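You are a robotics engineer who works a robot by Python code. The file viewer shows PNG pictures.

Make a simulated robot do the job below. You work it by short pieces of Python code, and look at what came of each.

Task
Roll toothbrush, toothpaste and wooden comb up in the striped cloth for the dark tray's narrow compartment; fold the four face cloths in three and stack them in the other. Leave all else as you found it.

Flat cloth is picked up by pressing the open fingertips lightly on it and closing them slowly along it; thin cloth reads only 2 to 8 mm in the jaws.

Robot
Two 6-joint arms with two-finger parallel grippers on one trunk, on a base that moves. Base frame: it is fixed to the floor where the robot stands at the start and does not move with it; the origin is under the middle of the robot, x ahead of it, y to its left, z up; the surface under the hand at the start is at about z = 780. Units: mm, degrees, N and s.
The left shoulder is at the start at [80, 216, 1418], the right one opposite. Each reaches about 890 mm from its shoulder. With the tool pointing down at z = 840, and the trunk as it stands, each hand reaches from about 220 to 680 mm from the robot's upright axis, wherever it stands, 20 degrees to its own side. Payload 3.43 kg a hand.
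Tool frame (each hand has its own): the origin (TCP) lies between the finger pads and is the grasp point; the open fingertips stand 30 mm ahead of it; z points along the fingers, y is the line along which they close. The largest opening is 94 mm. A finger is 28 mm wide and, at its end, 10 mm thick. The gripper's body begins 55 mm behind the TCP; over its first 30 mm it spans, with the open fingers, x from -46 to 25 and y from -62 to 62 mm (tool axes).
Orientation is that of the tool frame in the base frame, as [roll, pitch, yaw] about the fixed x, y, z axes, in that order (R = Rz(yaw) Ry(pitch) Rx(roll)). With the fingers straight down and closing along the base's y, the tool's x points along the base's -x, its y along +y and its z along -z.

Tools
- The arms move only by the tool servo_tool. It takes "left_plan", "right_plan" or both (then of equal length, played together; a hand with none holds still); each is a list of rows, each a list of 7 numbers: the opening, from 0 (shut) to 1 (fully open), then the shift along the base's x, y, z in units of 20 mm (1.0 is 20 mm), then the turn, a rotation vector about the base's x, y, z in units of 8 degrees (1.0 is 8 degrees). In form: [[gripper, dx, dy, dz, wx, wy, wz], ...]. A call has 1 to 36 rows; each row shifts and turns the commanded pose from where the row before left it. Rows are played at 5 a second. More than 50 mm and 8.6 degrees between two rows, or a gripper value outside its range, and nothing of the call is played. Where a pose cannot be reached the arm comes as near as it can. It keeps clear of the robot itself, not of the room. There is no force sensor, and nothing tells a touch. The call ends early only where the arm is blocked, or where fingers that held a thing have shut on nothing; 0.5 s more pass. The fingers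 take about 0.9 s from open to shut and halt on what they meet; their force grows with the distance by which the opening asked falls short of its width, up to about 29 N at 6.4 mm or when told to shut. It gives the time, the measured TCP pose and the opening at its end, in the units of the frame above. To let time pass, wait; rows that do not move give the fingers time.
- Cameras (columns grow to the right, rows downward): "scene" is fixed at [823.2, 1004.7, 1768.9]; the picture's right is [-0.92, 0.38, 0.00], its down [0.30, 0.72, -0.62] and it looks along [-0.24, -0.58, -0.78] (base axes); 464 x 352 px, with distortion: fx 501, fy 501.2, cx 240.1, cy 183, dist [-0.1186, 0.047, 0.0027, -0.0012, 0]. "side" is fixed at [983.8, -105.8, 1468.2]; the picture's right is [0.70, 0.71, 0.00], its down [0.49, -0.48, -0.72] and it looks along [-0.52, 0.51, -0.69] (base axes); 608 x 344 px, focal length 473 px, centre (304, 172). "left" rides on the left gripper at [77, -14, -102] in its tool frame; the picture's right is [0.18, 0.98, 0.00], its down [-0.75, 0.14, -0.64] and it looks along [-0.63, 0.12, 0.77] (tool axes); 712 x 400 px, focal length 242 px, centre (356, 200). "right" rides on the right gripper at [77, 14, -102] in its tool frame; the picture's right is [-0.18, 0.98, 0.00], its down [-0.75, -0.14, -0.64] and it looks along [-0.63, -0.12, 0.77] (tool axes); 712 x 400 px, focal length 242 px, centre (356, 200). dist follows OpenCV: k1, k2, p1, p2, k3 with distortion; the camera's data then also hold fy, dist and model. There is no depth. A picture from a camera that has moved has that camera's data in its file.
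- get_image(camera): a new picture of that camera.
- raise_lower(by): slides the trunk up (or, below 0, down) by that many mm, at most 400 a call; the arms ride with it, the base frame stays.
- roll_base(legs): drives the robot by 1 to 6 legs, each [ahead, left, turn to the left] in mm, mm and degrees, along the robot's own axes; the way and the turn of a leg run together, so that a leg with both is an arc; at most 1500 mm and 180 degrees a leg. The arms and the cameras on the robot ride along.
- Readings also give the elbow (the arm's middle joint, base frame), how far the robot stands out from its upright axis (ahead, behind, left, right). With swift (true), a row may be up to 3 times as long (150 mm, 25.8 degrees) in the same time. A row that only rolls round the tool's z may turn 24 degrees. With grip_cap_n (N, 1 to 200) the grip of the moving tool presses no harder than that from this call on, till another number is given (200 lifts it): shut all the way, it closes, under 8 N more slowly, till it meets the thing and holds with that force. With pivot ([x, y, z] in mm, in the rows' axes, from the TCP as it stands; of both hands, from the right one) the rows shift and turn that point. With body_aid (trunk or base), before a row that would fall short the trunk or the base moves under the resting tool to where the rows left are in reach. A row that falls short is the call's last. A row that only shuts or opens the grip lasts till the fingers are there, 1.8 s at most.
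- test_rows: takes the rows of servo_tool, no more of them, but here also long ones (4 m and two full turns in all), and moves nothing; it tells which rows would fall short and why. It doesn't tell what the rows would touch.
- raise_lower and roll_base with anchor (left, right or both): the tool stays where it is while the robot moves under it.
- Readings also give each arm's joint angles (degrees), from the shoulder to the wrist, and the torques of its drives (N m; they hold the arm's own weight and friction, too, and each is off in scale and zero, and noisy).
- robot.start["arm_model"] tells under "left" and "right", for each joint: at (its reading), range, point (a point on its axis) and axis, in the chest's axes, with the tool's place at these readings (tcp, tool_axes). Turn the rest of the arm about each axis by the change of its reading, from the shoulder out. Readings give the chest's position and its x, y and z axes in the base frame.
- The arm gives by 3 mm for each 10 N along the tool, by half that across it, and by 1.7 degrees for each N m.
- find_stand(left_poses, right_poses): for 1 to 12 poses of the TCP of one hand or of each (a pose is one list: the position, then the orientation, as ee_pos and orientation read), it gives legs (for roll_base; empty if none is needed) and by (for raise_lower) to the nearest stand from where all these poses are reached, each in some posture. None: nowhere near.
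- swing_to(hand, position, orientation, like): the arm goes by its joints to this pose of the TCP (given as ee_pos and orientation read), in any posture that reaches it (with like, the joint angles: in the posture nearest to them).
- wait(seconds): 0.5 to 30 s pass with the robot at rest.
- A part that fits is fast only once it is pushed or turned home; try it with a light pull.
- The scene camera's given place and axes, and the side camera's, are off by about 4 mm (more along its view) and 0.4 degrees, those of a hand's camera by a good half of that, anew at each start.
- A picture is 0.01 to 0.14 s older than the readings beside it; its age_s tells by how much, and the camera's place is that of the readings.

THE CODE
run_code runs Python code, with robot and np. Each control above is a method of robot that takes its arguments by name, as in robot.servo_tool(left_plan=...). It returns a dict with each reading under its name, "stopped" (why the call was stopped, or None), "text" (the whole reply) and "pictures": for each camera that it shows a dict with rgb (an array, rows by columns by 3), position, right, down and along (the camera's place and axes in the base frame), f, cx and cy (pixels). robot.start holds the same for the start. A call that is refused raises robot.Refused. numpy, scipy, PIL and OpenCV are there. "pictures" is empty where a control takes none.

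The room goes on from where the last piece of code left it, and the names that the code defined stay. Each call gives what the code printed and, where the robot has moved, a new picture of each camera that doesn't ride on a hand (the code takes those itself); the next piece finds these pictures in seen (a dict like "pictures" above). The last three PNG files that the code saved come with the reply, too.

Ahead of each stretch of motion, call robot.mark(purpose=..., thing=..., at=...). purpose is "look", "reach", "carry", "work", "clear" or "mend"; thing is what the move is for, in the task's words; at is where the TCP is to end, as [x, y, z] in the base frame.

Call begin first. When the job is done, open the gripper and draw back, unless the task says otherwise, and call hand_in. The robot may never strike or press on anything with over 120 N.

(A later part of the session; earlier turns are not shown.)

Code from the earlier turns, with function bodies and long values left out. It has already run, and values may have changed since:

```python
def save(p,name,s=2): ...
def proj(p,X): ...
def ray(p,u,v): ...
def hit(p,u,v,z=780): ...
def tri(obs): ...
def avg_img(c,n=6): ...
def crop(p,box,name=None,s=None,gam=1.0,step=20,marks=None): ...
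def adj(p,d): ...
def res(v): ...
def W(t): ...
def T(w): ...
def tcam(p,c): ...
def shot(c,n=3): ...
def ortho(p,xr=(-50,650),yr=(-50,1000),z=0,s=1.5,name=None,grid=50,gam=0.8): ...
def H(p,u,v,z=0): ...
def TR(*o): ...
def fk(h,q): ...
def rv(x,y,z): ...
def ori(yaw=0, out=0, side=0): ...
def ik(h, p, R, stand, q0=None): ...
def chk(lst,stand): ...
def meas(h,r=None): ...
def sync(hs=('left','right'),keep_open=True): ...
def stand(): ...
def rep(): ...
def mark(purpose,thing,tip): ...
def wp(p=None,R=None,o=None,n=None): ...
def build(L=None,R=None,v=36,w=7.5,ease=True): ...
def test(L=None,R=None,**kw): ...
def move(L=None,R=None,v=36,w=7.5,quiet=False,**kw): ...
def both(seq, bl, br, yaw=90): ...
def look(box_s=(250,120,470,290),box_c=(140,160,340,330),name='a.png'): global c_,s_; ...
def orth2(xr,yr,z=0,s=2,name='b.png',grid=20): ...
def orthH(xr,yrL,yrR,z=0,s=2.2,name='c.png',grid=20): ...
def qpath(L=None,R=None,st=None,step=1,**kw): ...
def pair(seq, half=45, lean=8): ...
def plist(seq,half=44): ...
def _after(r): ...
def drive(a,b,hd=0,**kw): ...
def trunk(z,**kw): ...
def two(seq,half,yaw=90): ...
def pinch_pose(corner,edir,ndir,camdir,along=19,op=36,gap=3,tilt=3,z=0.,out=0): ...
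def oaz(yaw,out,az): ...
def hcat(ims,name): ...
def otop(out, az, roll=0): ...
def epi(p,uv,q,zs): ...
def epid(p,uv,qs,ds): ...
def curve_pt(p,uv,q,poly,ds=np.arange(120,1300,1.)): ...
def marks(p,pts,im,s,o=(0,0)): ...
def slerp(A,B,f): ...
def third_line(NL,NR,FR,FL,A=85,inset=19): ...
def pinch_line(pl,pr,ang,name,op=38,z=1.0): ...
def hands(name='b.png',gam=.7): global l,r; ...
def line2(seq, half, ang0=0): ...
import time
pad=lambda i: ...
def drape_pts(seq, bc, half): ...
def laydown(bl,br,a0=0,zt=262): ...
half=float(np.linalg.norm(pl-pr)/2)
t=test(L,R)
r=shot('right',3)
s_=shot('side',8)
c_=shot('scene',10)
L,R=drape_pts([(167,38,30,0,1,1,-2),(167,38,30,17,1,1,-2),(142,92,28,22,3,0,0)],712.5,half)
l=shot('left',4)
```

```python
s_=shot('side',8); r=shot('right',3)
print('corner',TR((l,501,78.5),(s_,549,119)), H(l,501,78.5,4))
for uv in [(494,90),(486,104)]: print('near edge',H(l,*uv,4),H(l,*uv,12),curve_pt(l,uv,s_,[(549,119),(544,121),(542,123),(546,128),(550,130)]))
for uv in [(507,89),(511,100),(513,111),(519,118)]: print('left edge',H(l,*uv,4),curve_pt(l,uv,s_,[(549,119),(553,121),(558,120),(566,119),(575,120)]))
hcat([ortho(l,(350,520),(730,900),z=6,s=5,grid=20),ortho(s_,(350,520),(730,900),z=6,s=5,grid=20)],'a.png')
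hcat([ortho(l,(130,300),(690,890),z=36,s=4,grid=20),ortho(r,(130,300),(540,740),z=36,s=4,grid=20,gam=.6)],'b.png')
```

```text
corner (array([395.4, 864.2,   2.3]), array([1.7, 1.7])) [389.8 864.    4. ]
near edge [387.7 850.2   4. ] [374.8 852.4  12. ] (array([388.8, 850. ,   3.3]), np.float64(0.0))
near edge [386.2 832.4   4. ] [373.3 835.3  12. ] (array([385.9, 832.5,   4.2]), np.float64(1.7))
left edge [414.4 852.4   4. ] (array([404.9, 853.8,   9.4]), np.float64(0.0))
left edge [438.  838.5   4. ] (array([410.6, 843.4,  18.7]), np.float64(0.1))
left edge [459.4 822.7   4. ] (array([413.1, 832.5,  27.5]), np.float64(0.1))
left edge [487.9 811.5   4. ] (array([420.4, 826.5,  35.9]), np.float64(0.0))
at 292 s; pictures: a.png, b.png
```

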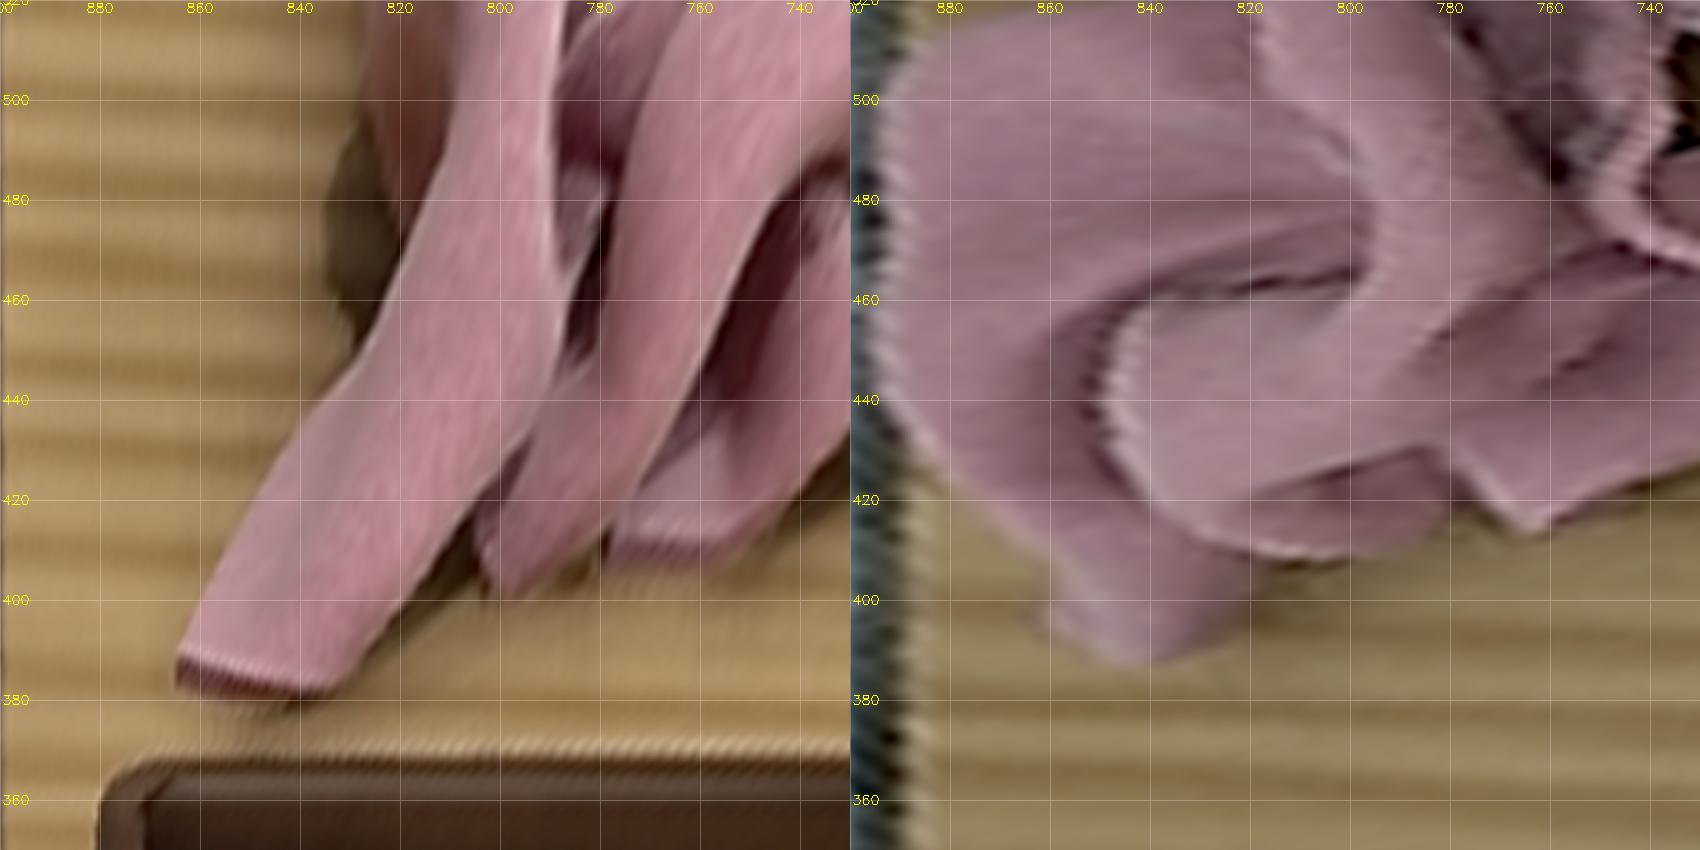

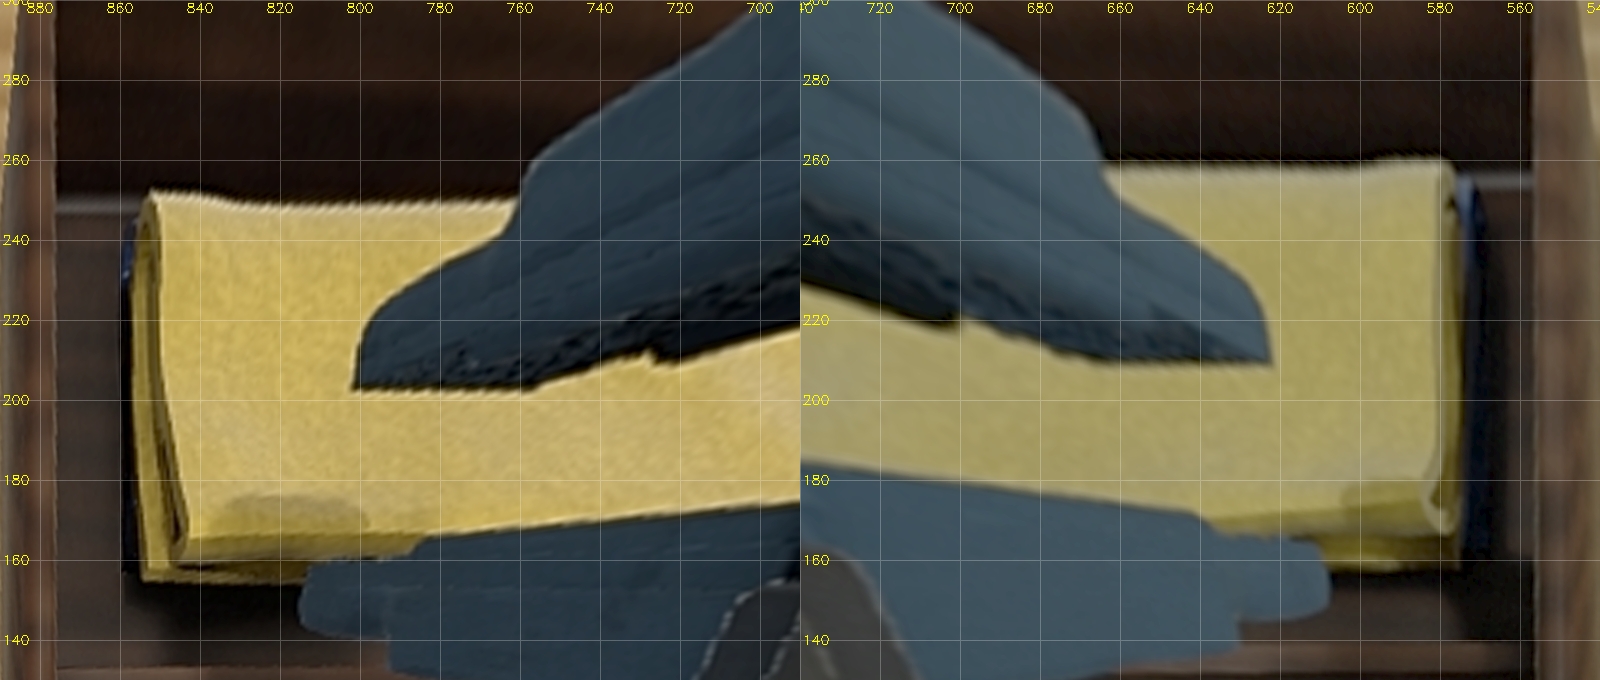

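```python
Rp=oaz(0,24,-22); gp=np.array([400.,848,6.]); ax=Rp[:,2]
Lw=[wp((260,845,125),oaz(-45,27,-10),30),wp(gp-52*ax,Rp,38)]
Rw=[wp((165,500,150),oaz(50,42,10),26),wp((190,380,225),oaz(0,70,30),30)]
t=test(Lw+[wp(gp)],Rw); qpath(Lw+[wp(gp)],Rw); assert 'every row' in t
mark('reach','pink face cloth',gp)
l0=l
move(Lw,Rw); time.sleep(.5)
l=shot('left',3); s_=shot('side',6)
hcat([crop(l,(220,40,500,260),s=5,gam=.8,marks=[(390,864,4),(386,833,4),(405,854,9),(411,843,19),(420,826,36)])],'b.png')
hcat([ortho(l,(360,480),(780,900),z=5,s=6,grid=20,gam=.8)],'c.png')
```

```text
rows 14
every row is in reach
left maxerr 0.0 at 1 qmin [  1 -12  46   2 -87 -84] qmax [  7  33 121  13 -58 -31]
right maxerr 0.0 at 4 qmin [-35 -19 117 -15 -82 -62] qmax [ 31  -8 131  61 -66 -41]
left tip [379.9 855.6  54.5] d [-0.5 -0.4  1. ] drot [ 0.1  0.3 -0.2] open 39.0 q [  7  26  65  12 -71 -31]
right tip [189.5 379.4 225.3] d [-0.5 -0.6  0.3] drot [0.1 0.1 0.2] open 30.8 q [ 31 -16 123  61 -71 -62]
t 295.2 stopped None stand [-2.9610e+02  6.1280e+02  2.0000e-01  1.3851e+03]
at 295 s; pictures: scene, side, b.png, c.png
```

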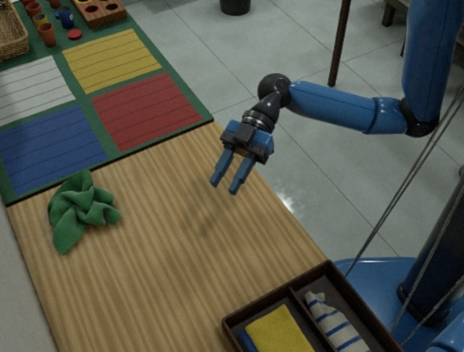

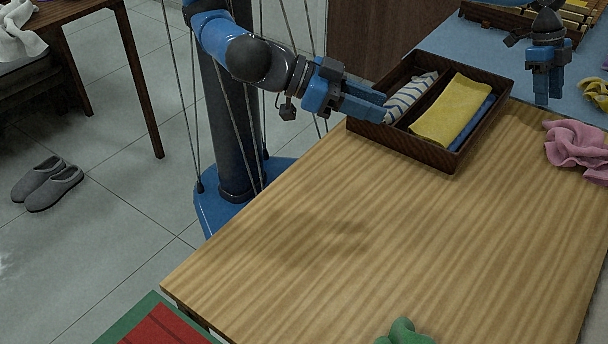

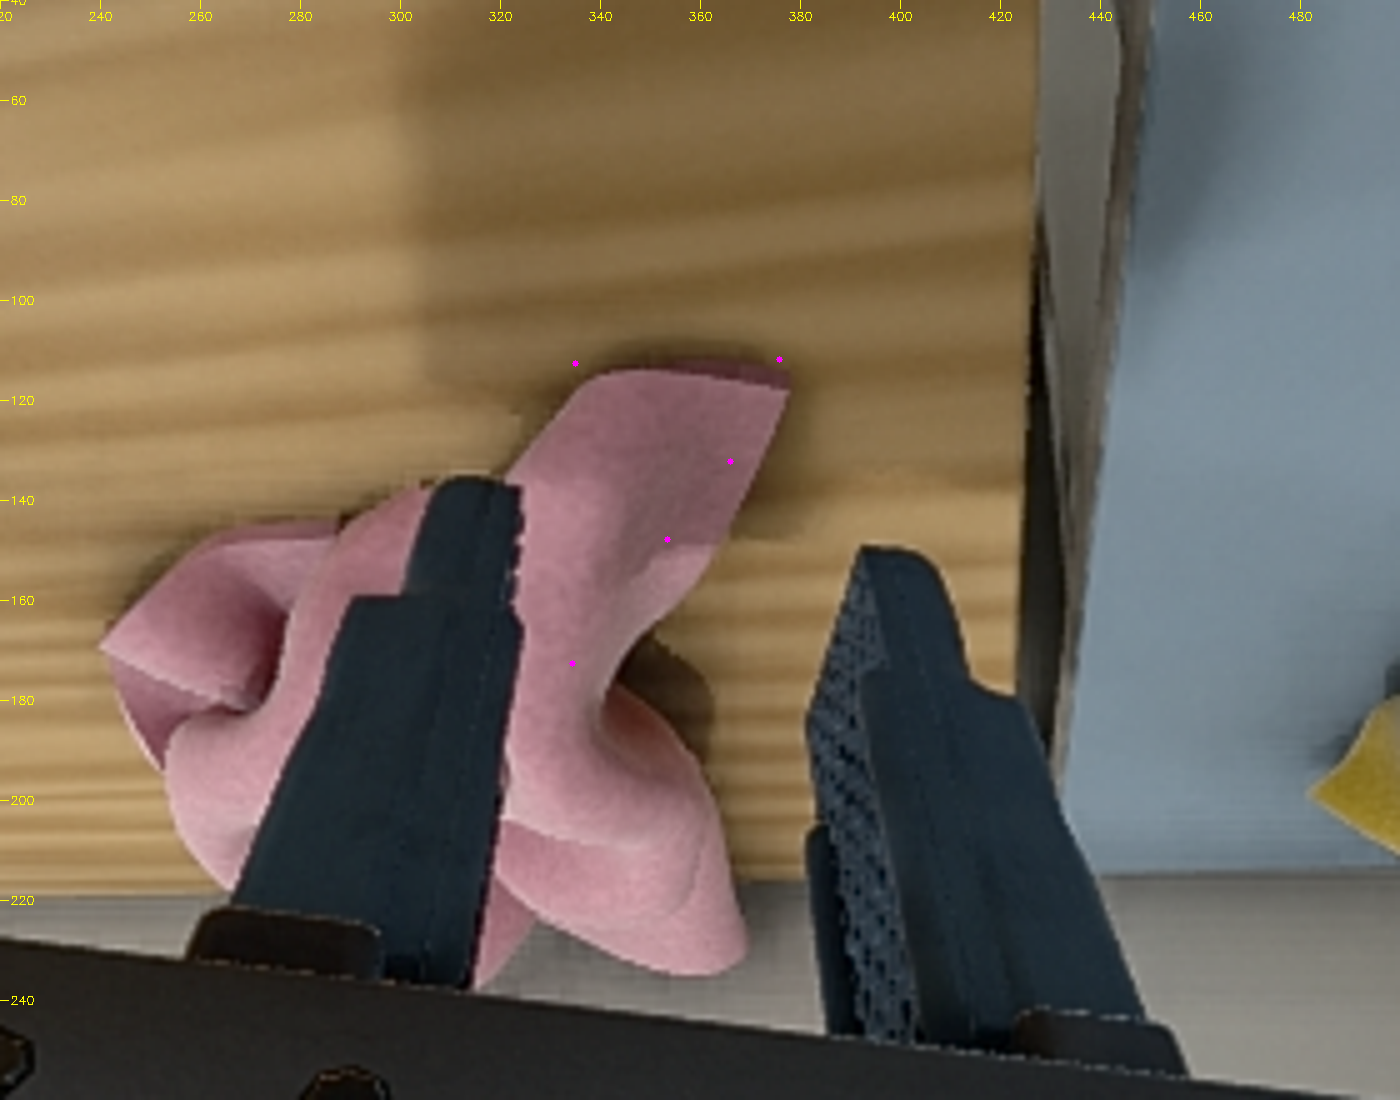

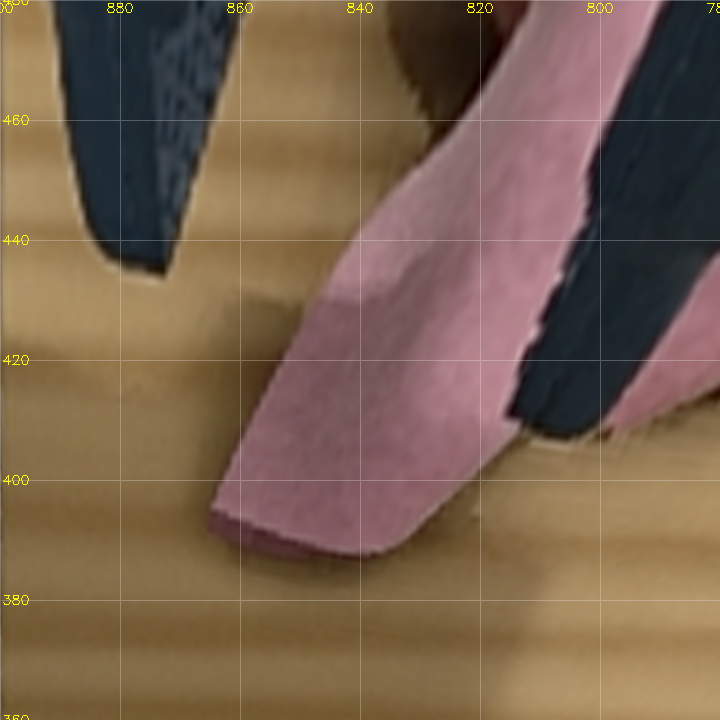

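```python
e=np.array([.9,-.43,0]);e/=np.linalg.norm(e); n=np.array([e[1],-e[0],0]); E=np.array([395.,864,0])+22*e
Rp=oaz(0,24,-25)@rv(3,0,0); ax=Rp[:,2]
p0=E+12*n+[0,0,5.2]; p1=E+22*n+[0,0,5.6]
move([wp(p0-14*ax,Rp,30,3),wp(p0,n=2)],None)
move([wp(p1,o=0,n=6),wp(n=2)],None); time.sleep(.5)
l=shot('left',3); s_=shot('side',6)
hcat([crop(l,(250,90,470,250),s=5,gam=.8),crop(s_,(520,70,608,170),s=8,gam=.8)],'b.png')
```

```text
left tip [410.1 843.4   8. ] d [ 0.4 -0.3  2.8] drot [0.1 0.3 0. ] open 30.0 q [  7  39  35  18 -56 -40]
right tip [189.4 379.2 225.1] d [-0.6 -0.8  0.1] drot [0.  0.1 0.1] open 30.8 q [ 31 -16 124  61 -71 -62]
t 296.6 stopped None stand [-2.9640e+02  6.1240e+02  2.0000e-01  1.3851e+03]
left tip [406.8 835.5   7.9] d [1.4 0.8 2.3] drot [-0.1 -0.2  0.1] open 5.1 q [  6  37  39  18 -57 -39]
right tip [189.5 379.5 225.2] d [-0.5 -0.5  0.2] drot [0.  0.1 0.1] open 30.8 q [ 31 -16 124  61 -71 -62]
t 303.3 stopped None stand [-2.9610e+02  6.1270e+02  2.0000e-01  1.3851e+03]
at 303 s; pictures: scene, side, b.png
```

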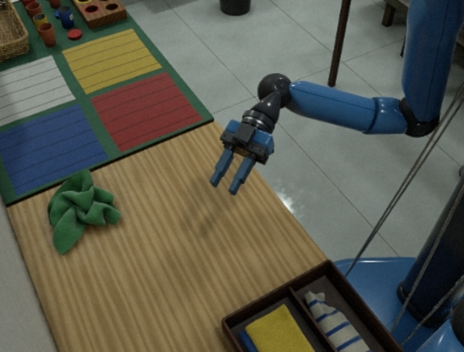

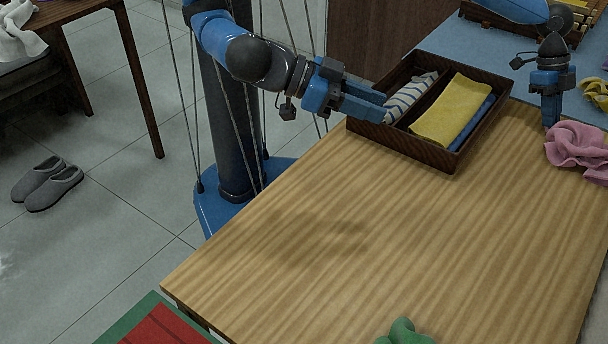

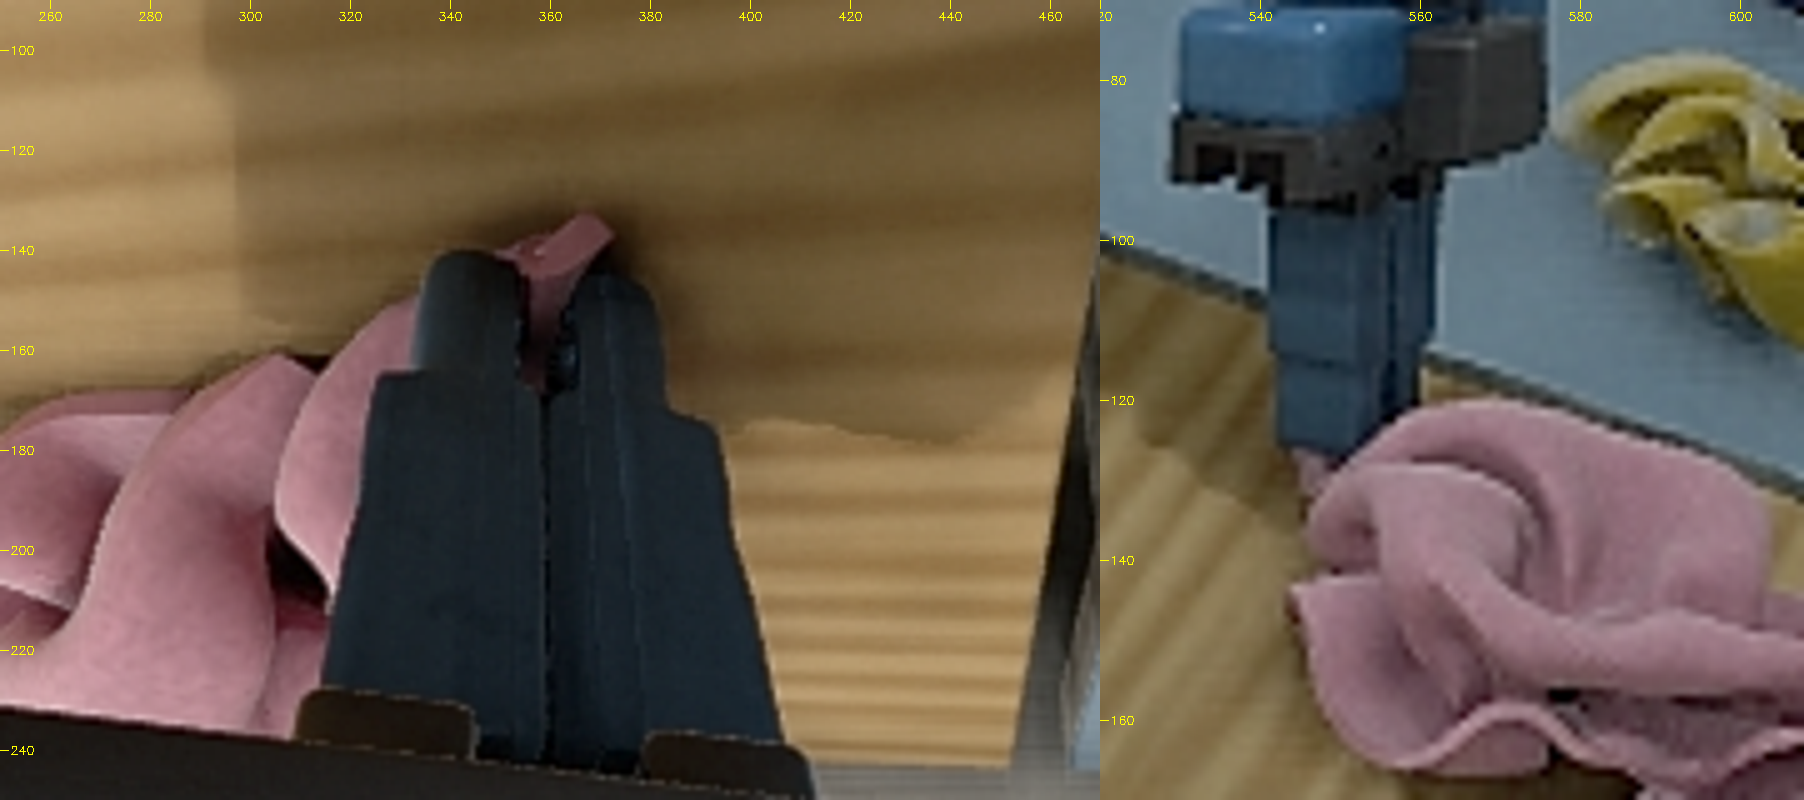

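```python
Lw=[wp((410,832,90),oaz(-20,27,-20)),wp((412,810,230),oaz(-70,40,-10)),wp((405,740,380),oaz(-125,53,0)),wp((365,560,440),oaz(-180,60,10))]
t=test(Lw,None); qpath(Lw,None); assert 'every row' in t
mark('carry','pink face cloth',(365,560,440))
move(Lw,None); time.sleep(3.5)
look((440,0,608,220),(110,180,290,352)); hands(gam=.7)
```

```text
rows 23
every row is in reach
left maxerr 0.0 at 21 qmin [ -39   24   51  -40  -91 -151] qmax [  5  38 110  15 -63 -40]
left tip [365.  559.4 440.3] d [ 0.  -0.6  0.3] drot [-0.1 -0.1  0. ] open 4.3 q [ -39   38  101  -41  -90 -150]
right tip [190.1 379.7 224.9] d [ 0.1 -0.3 -0.1] drot [0.  0.1 0.1] open 30.8 q [ 31 -16 124  61 -71 -62]
t 308.5 stopped None stand [-2.953e+02  6.130e+02  2.000e-01  1.385e+03]
at 314 s; pictures: scene, side, a.png, b.png
```

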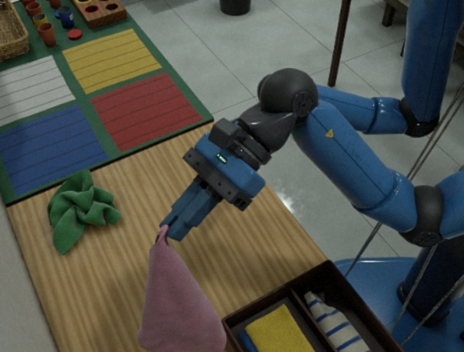

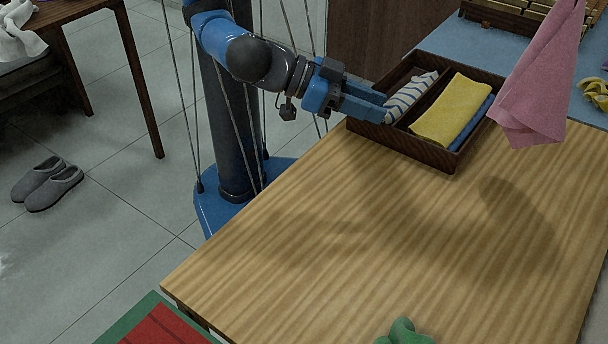

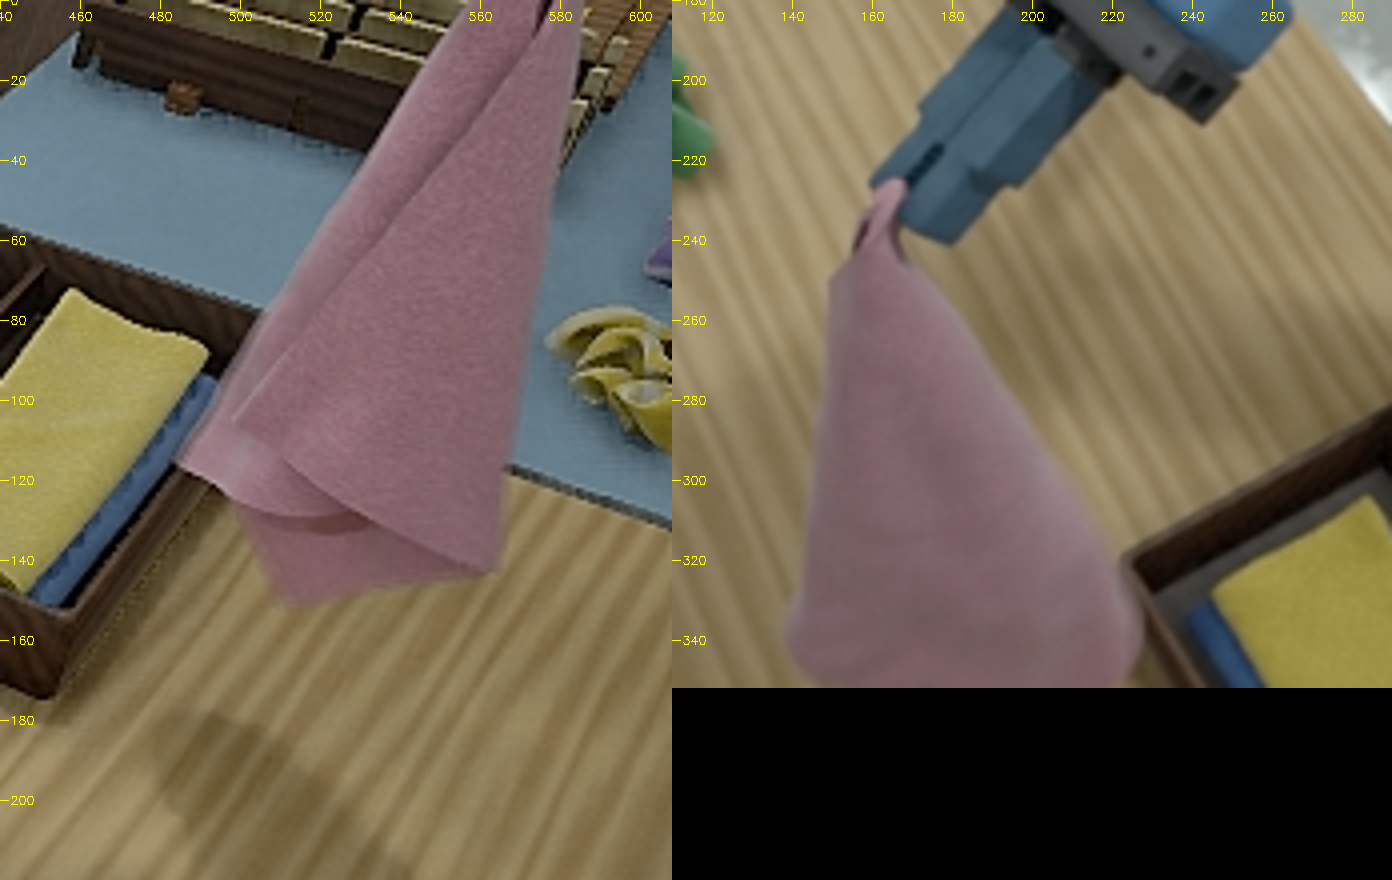

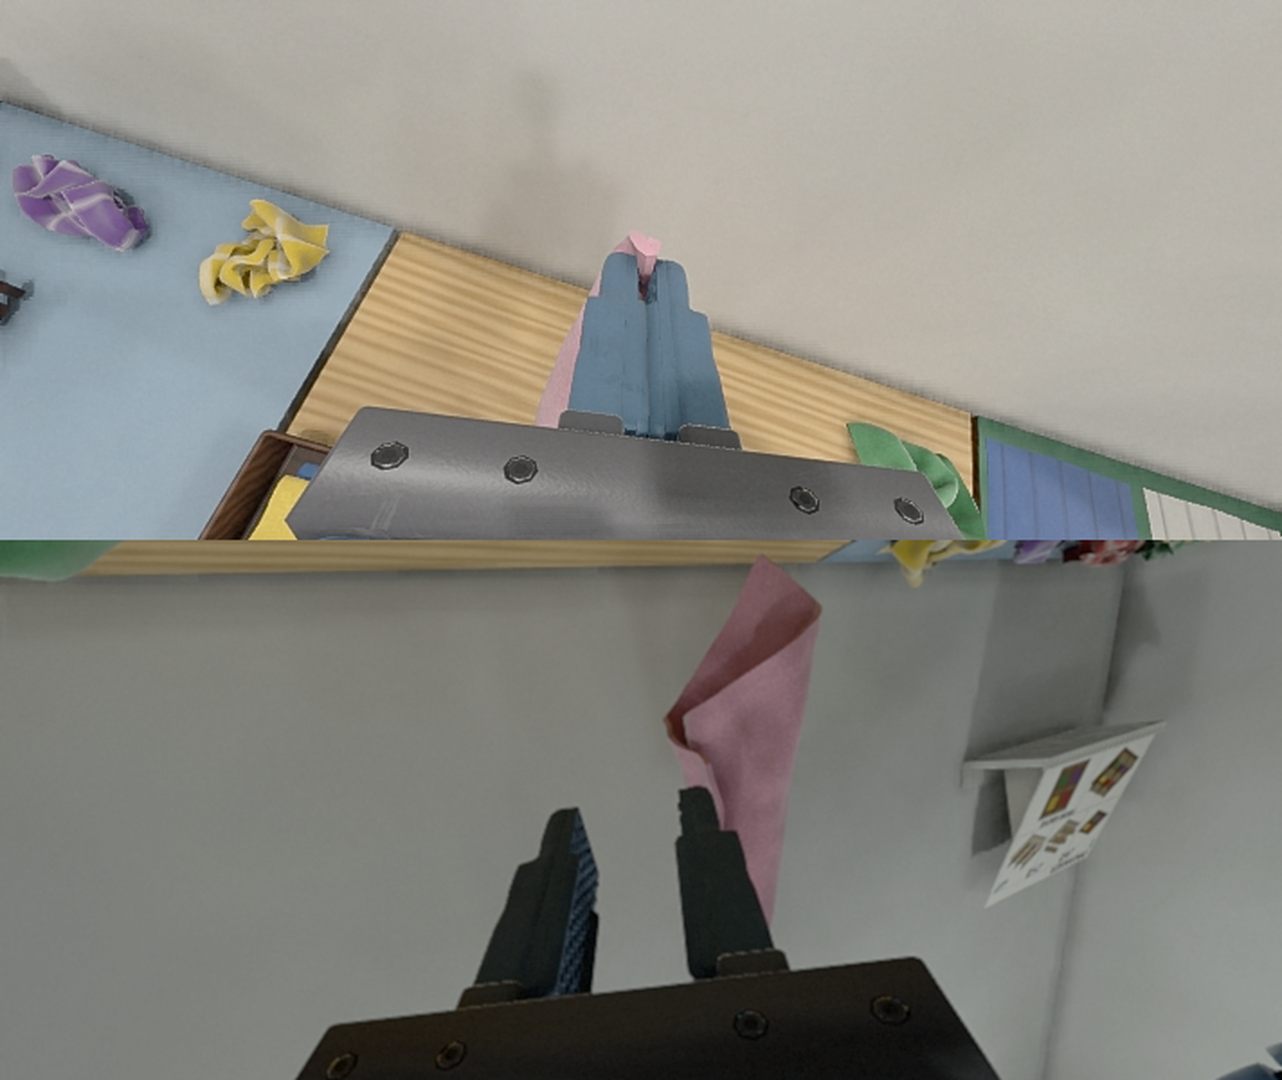

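```python
time.sleep(2)
r=shot('right',4);s_=shot('side',6);c_=shot('scene',4)
hcat([crop(s_,(478,40,578,160),s=8,gam=.7,step=10),crop(r,(360,0,470,170),s=6,gam=.6,step=10)],'a.png')
```

```text
at 317 s; pictures: a.png
```

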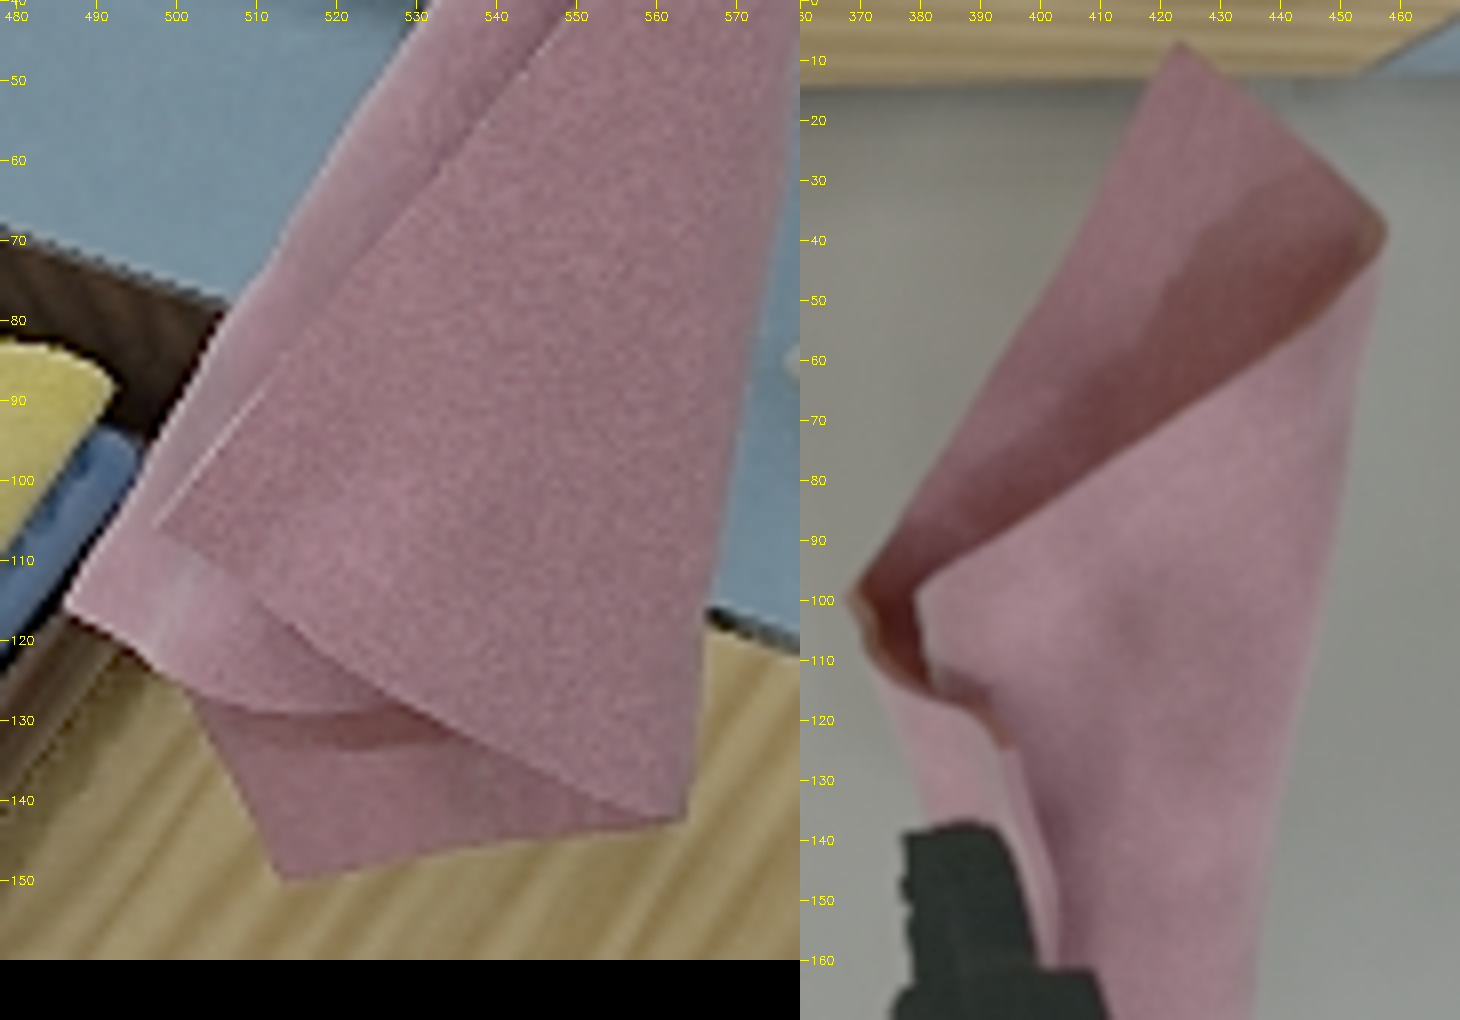

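```python
print('X',TR((s_,498,106),(r,395,124)))
polyH=[(498,106),(510,115),(525,126),(545,137),(560,142),(564,142)]
for uv in [(395,124),(390,119),(382,116),(374,110),(371,104),(368,99)]: print('hemX',uv,curve_pt(r,uv,s_,polyH))
polyE=[(498,106),(510,90),(525,71),(548,41)]
for uv in [(395,124),(398,135),(402,148),(403,160)]: print('edgeX',uv,curve_pt(r,uv,s_,polyE))
polyI=[(486,115),(495,122),(503,127),(515,129),(528,128)]
for uv in [(457,38),(440,57),(420,71),(400,85),(382,96),(380,103),(382,112)]: print('inner',uv,curve_pt(r,uv,s_,polyI))
print('bottom',TR((s_,513,150),(r,423,7)))
```

```text
X (array([336.7, 511.4, 219.5]), array([0., 0.]))
hemX (395, 124) (array([337.2, 511.7, 219.5]), np.float64(0.2))
hemX (390, 119) (array([350.7, 513.8, 212.6]), np.float64(0.1))
hemX (382, 116) (array([368.3, 512.6, 207.2]), np.float64(0.2))
hemX (374, 110) (array([393.4, 515.7, 197.2]), np.float64(0.1))
hemX (371, 104) (array([414. , 523.8, 187.4]), np.float64(0.0))
hemX (368, 99) (array([450.2, 540.3, 177.5]), np.float64(0.0))
edgeX (395, 124) (array([336.4, 511.1, 219.5]), np.float64(0.3))
edgeX (398, 135) (array([340.6, 516.9, 234.9]), np.float64(0.1))
edgeX (402, 148) (array([346.4, 525.2, 254.8]), np.float64(0.2))
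edgeX (403, 160) (array([351.3, 528.2, 273.5]), np.float64(0.2))
inner (457, 38) (array([310.7, 600.3, 131.4]), np.float64(0.0))
inner (440, 57) (array([314.4, 574.2, 150. ]), np.float64(0.1))
inner (420, 71) (array([327.9, 552.6, 161. ]), np.float64(0.1))
inner (400, 85) (array([343. , 530.5, 172.6]), np.float64(0.1))
inner (382, 96) (array([374.5, 520.9, 180.6]), np.float64(0.6))
inner (380, 103) (array([354.1, 503.3, 190. ]), np.float64(0.0))
inner (382, 112) (array([337.5, 494.2, 201.6]), np.float64(0.1))
bottom (array([375.1, 607.5,  73.5]), array([0., 0.]))
at 317 s; pictures: none, as the robot has not moved
```

```python
az=14; Rr=oaz(17,76,az); E=np.array([340.8,517.3,235.5]); lf=Rr[:,1]*np.sign(Rr[1,1])
gr=E+19*Rr[:,2]-8*lf
Rw=[wp(gr-50*Rr[:,2],Rr,27),wp(gr,n=4)]
t=test(None,Rw); qpath(None,Rw); assert 'every row' in t
mark('reach','pink face cloth',gr)
move(None,Rw); time.sleep(1.5)
r=shot('right',2);s_=shot('side',4)
hcat([crop(r,(260,40,460,260),s=4,gam=.6,step=20),crop(s_,(440,40,578,160),s=7,gam=.7,step=10)],'a.png')
```

```text
rows 9
every row is in reach
right maxerr 0.0 at 8 qmin [-10 -16 104   8 -58 -57] qmax [ 19   1 124  53 -29 -25]
left tip [365.4 559.3 440.8] d [ 0.4 -0.7  0.8] drot [-0.2 -0.1  0.1] open 4.3 q [ -39   38  101  -40  -90 -150]
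right tip [360.5 513.9 233.5] d [-0.6 -0.6  0.3] drot [ 0.3 -0.  -0. ] open 27.7 q [-10   1 104   8 -29 -25]
t 319.3 stopped None stand [-2.9540e+02  6.1260e+02  2.0000e-01  1.3851e+03]
at 320 s; pictures: scene, side, a.png
```

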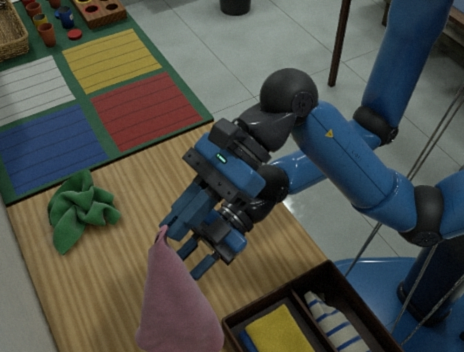

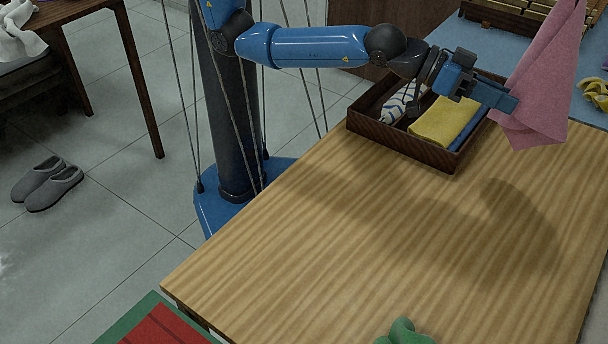

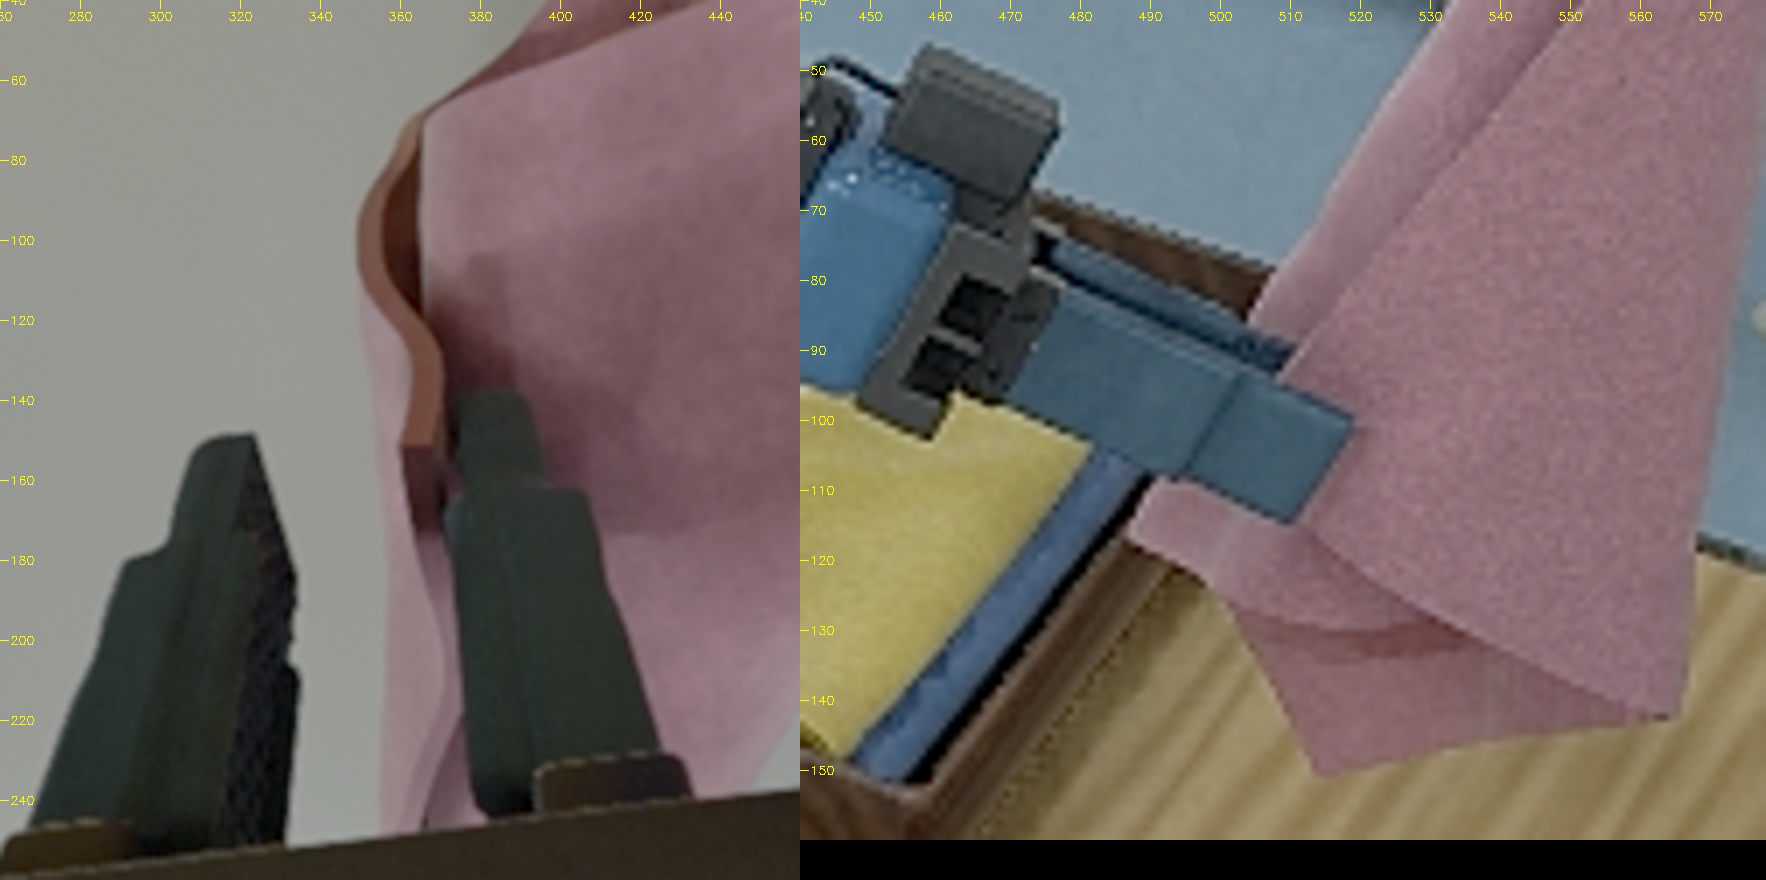

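```python
move(None,[wp(gr+3*lf,o=0,n=3),wp(n=2)])
assert 1.5<meas('right')[2]<4.5
Lw=[wp((368,535,415),otop(58,2)),wp((365,500,370),otop(55,-8)),wp((360,478,338),otop(52,-16))]
Rw=[wp((358,440,255),oaz(40,69,10)),wp((358,335,300),oaz(68,59,4)),wp((360,256,338),ori(90,52))]
t=test(Lw,Rw); qpath(Lw,Rw); assert 'every row' in t
mark('work','pink face cloth',(360,367,338))
move(Lw,Rw); time.sleep(3)
look((340,0,570,280),(70,100,260,340)); hands(gam=.65)
```

```text
left tip [365.4 559.4 440.8] d [ 0.4 -0.6  0.8] drot [-0.2 -0.1  0.1] open 4.3 q [ -39   38  101  -40  -90 -150]
right tip [359.9 516.7 232.1] d [-0.3 -0.5 -0.3] drot [ 0.3  0.  -0. ] open 2.7 q [-10   1 104   8 -29 -24]
t 321.0 stopped None stand [-2.954e+02  6.126e+02  2.000e-01  1.385e+03]
rows 11
every row is in reach
left maxerr 0.0 at 9 qmin [ -39   32   96  -39  -89 -163] qmax [ -37   38  101  -17  -78 -152]
right maxerr 0.0 at 1 qmin [  -8    1  106    9  -86 -104] qmax [ 20  21 117  16 -33 -31]
left tip [359.8 477.5 338.9] d [-0.2 -0.5  0.9] drot [-0.1 -0.1 -0.1] open 4.3 q [ -37   32   96  -17  -78 -163]
right tip [359.8 255.8 338.3] d [-0.2 -0.2  0.3] drot [0.2 0.1 0.1] open 2.7 q [  20   22  114   16  -86 -104]
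t 323.9 stopped None stand [-2.954e+02  6.128e+02  2.000e-01  1.385e+03]
at 328 s; pictures: scene, side, a.png, b.png
```

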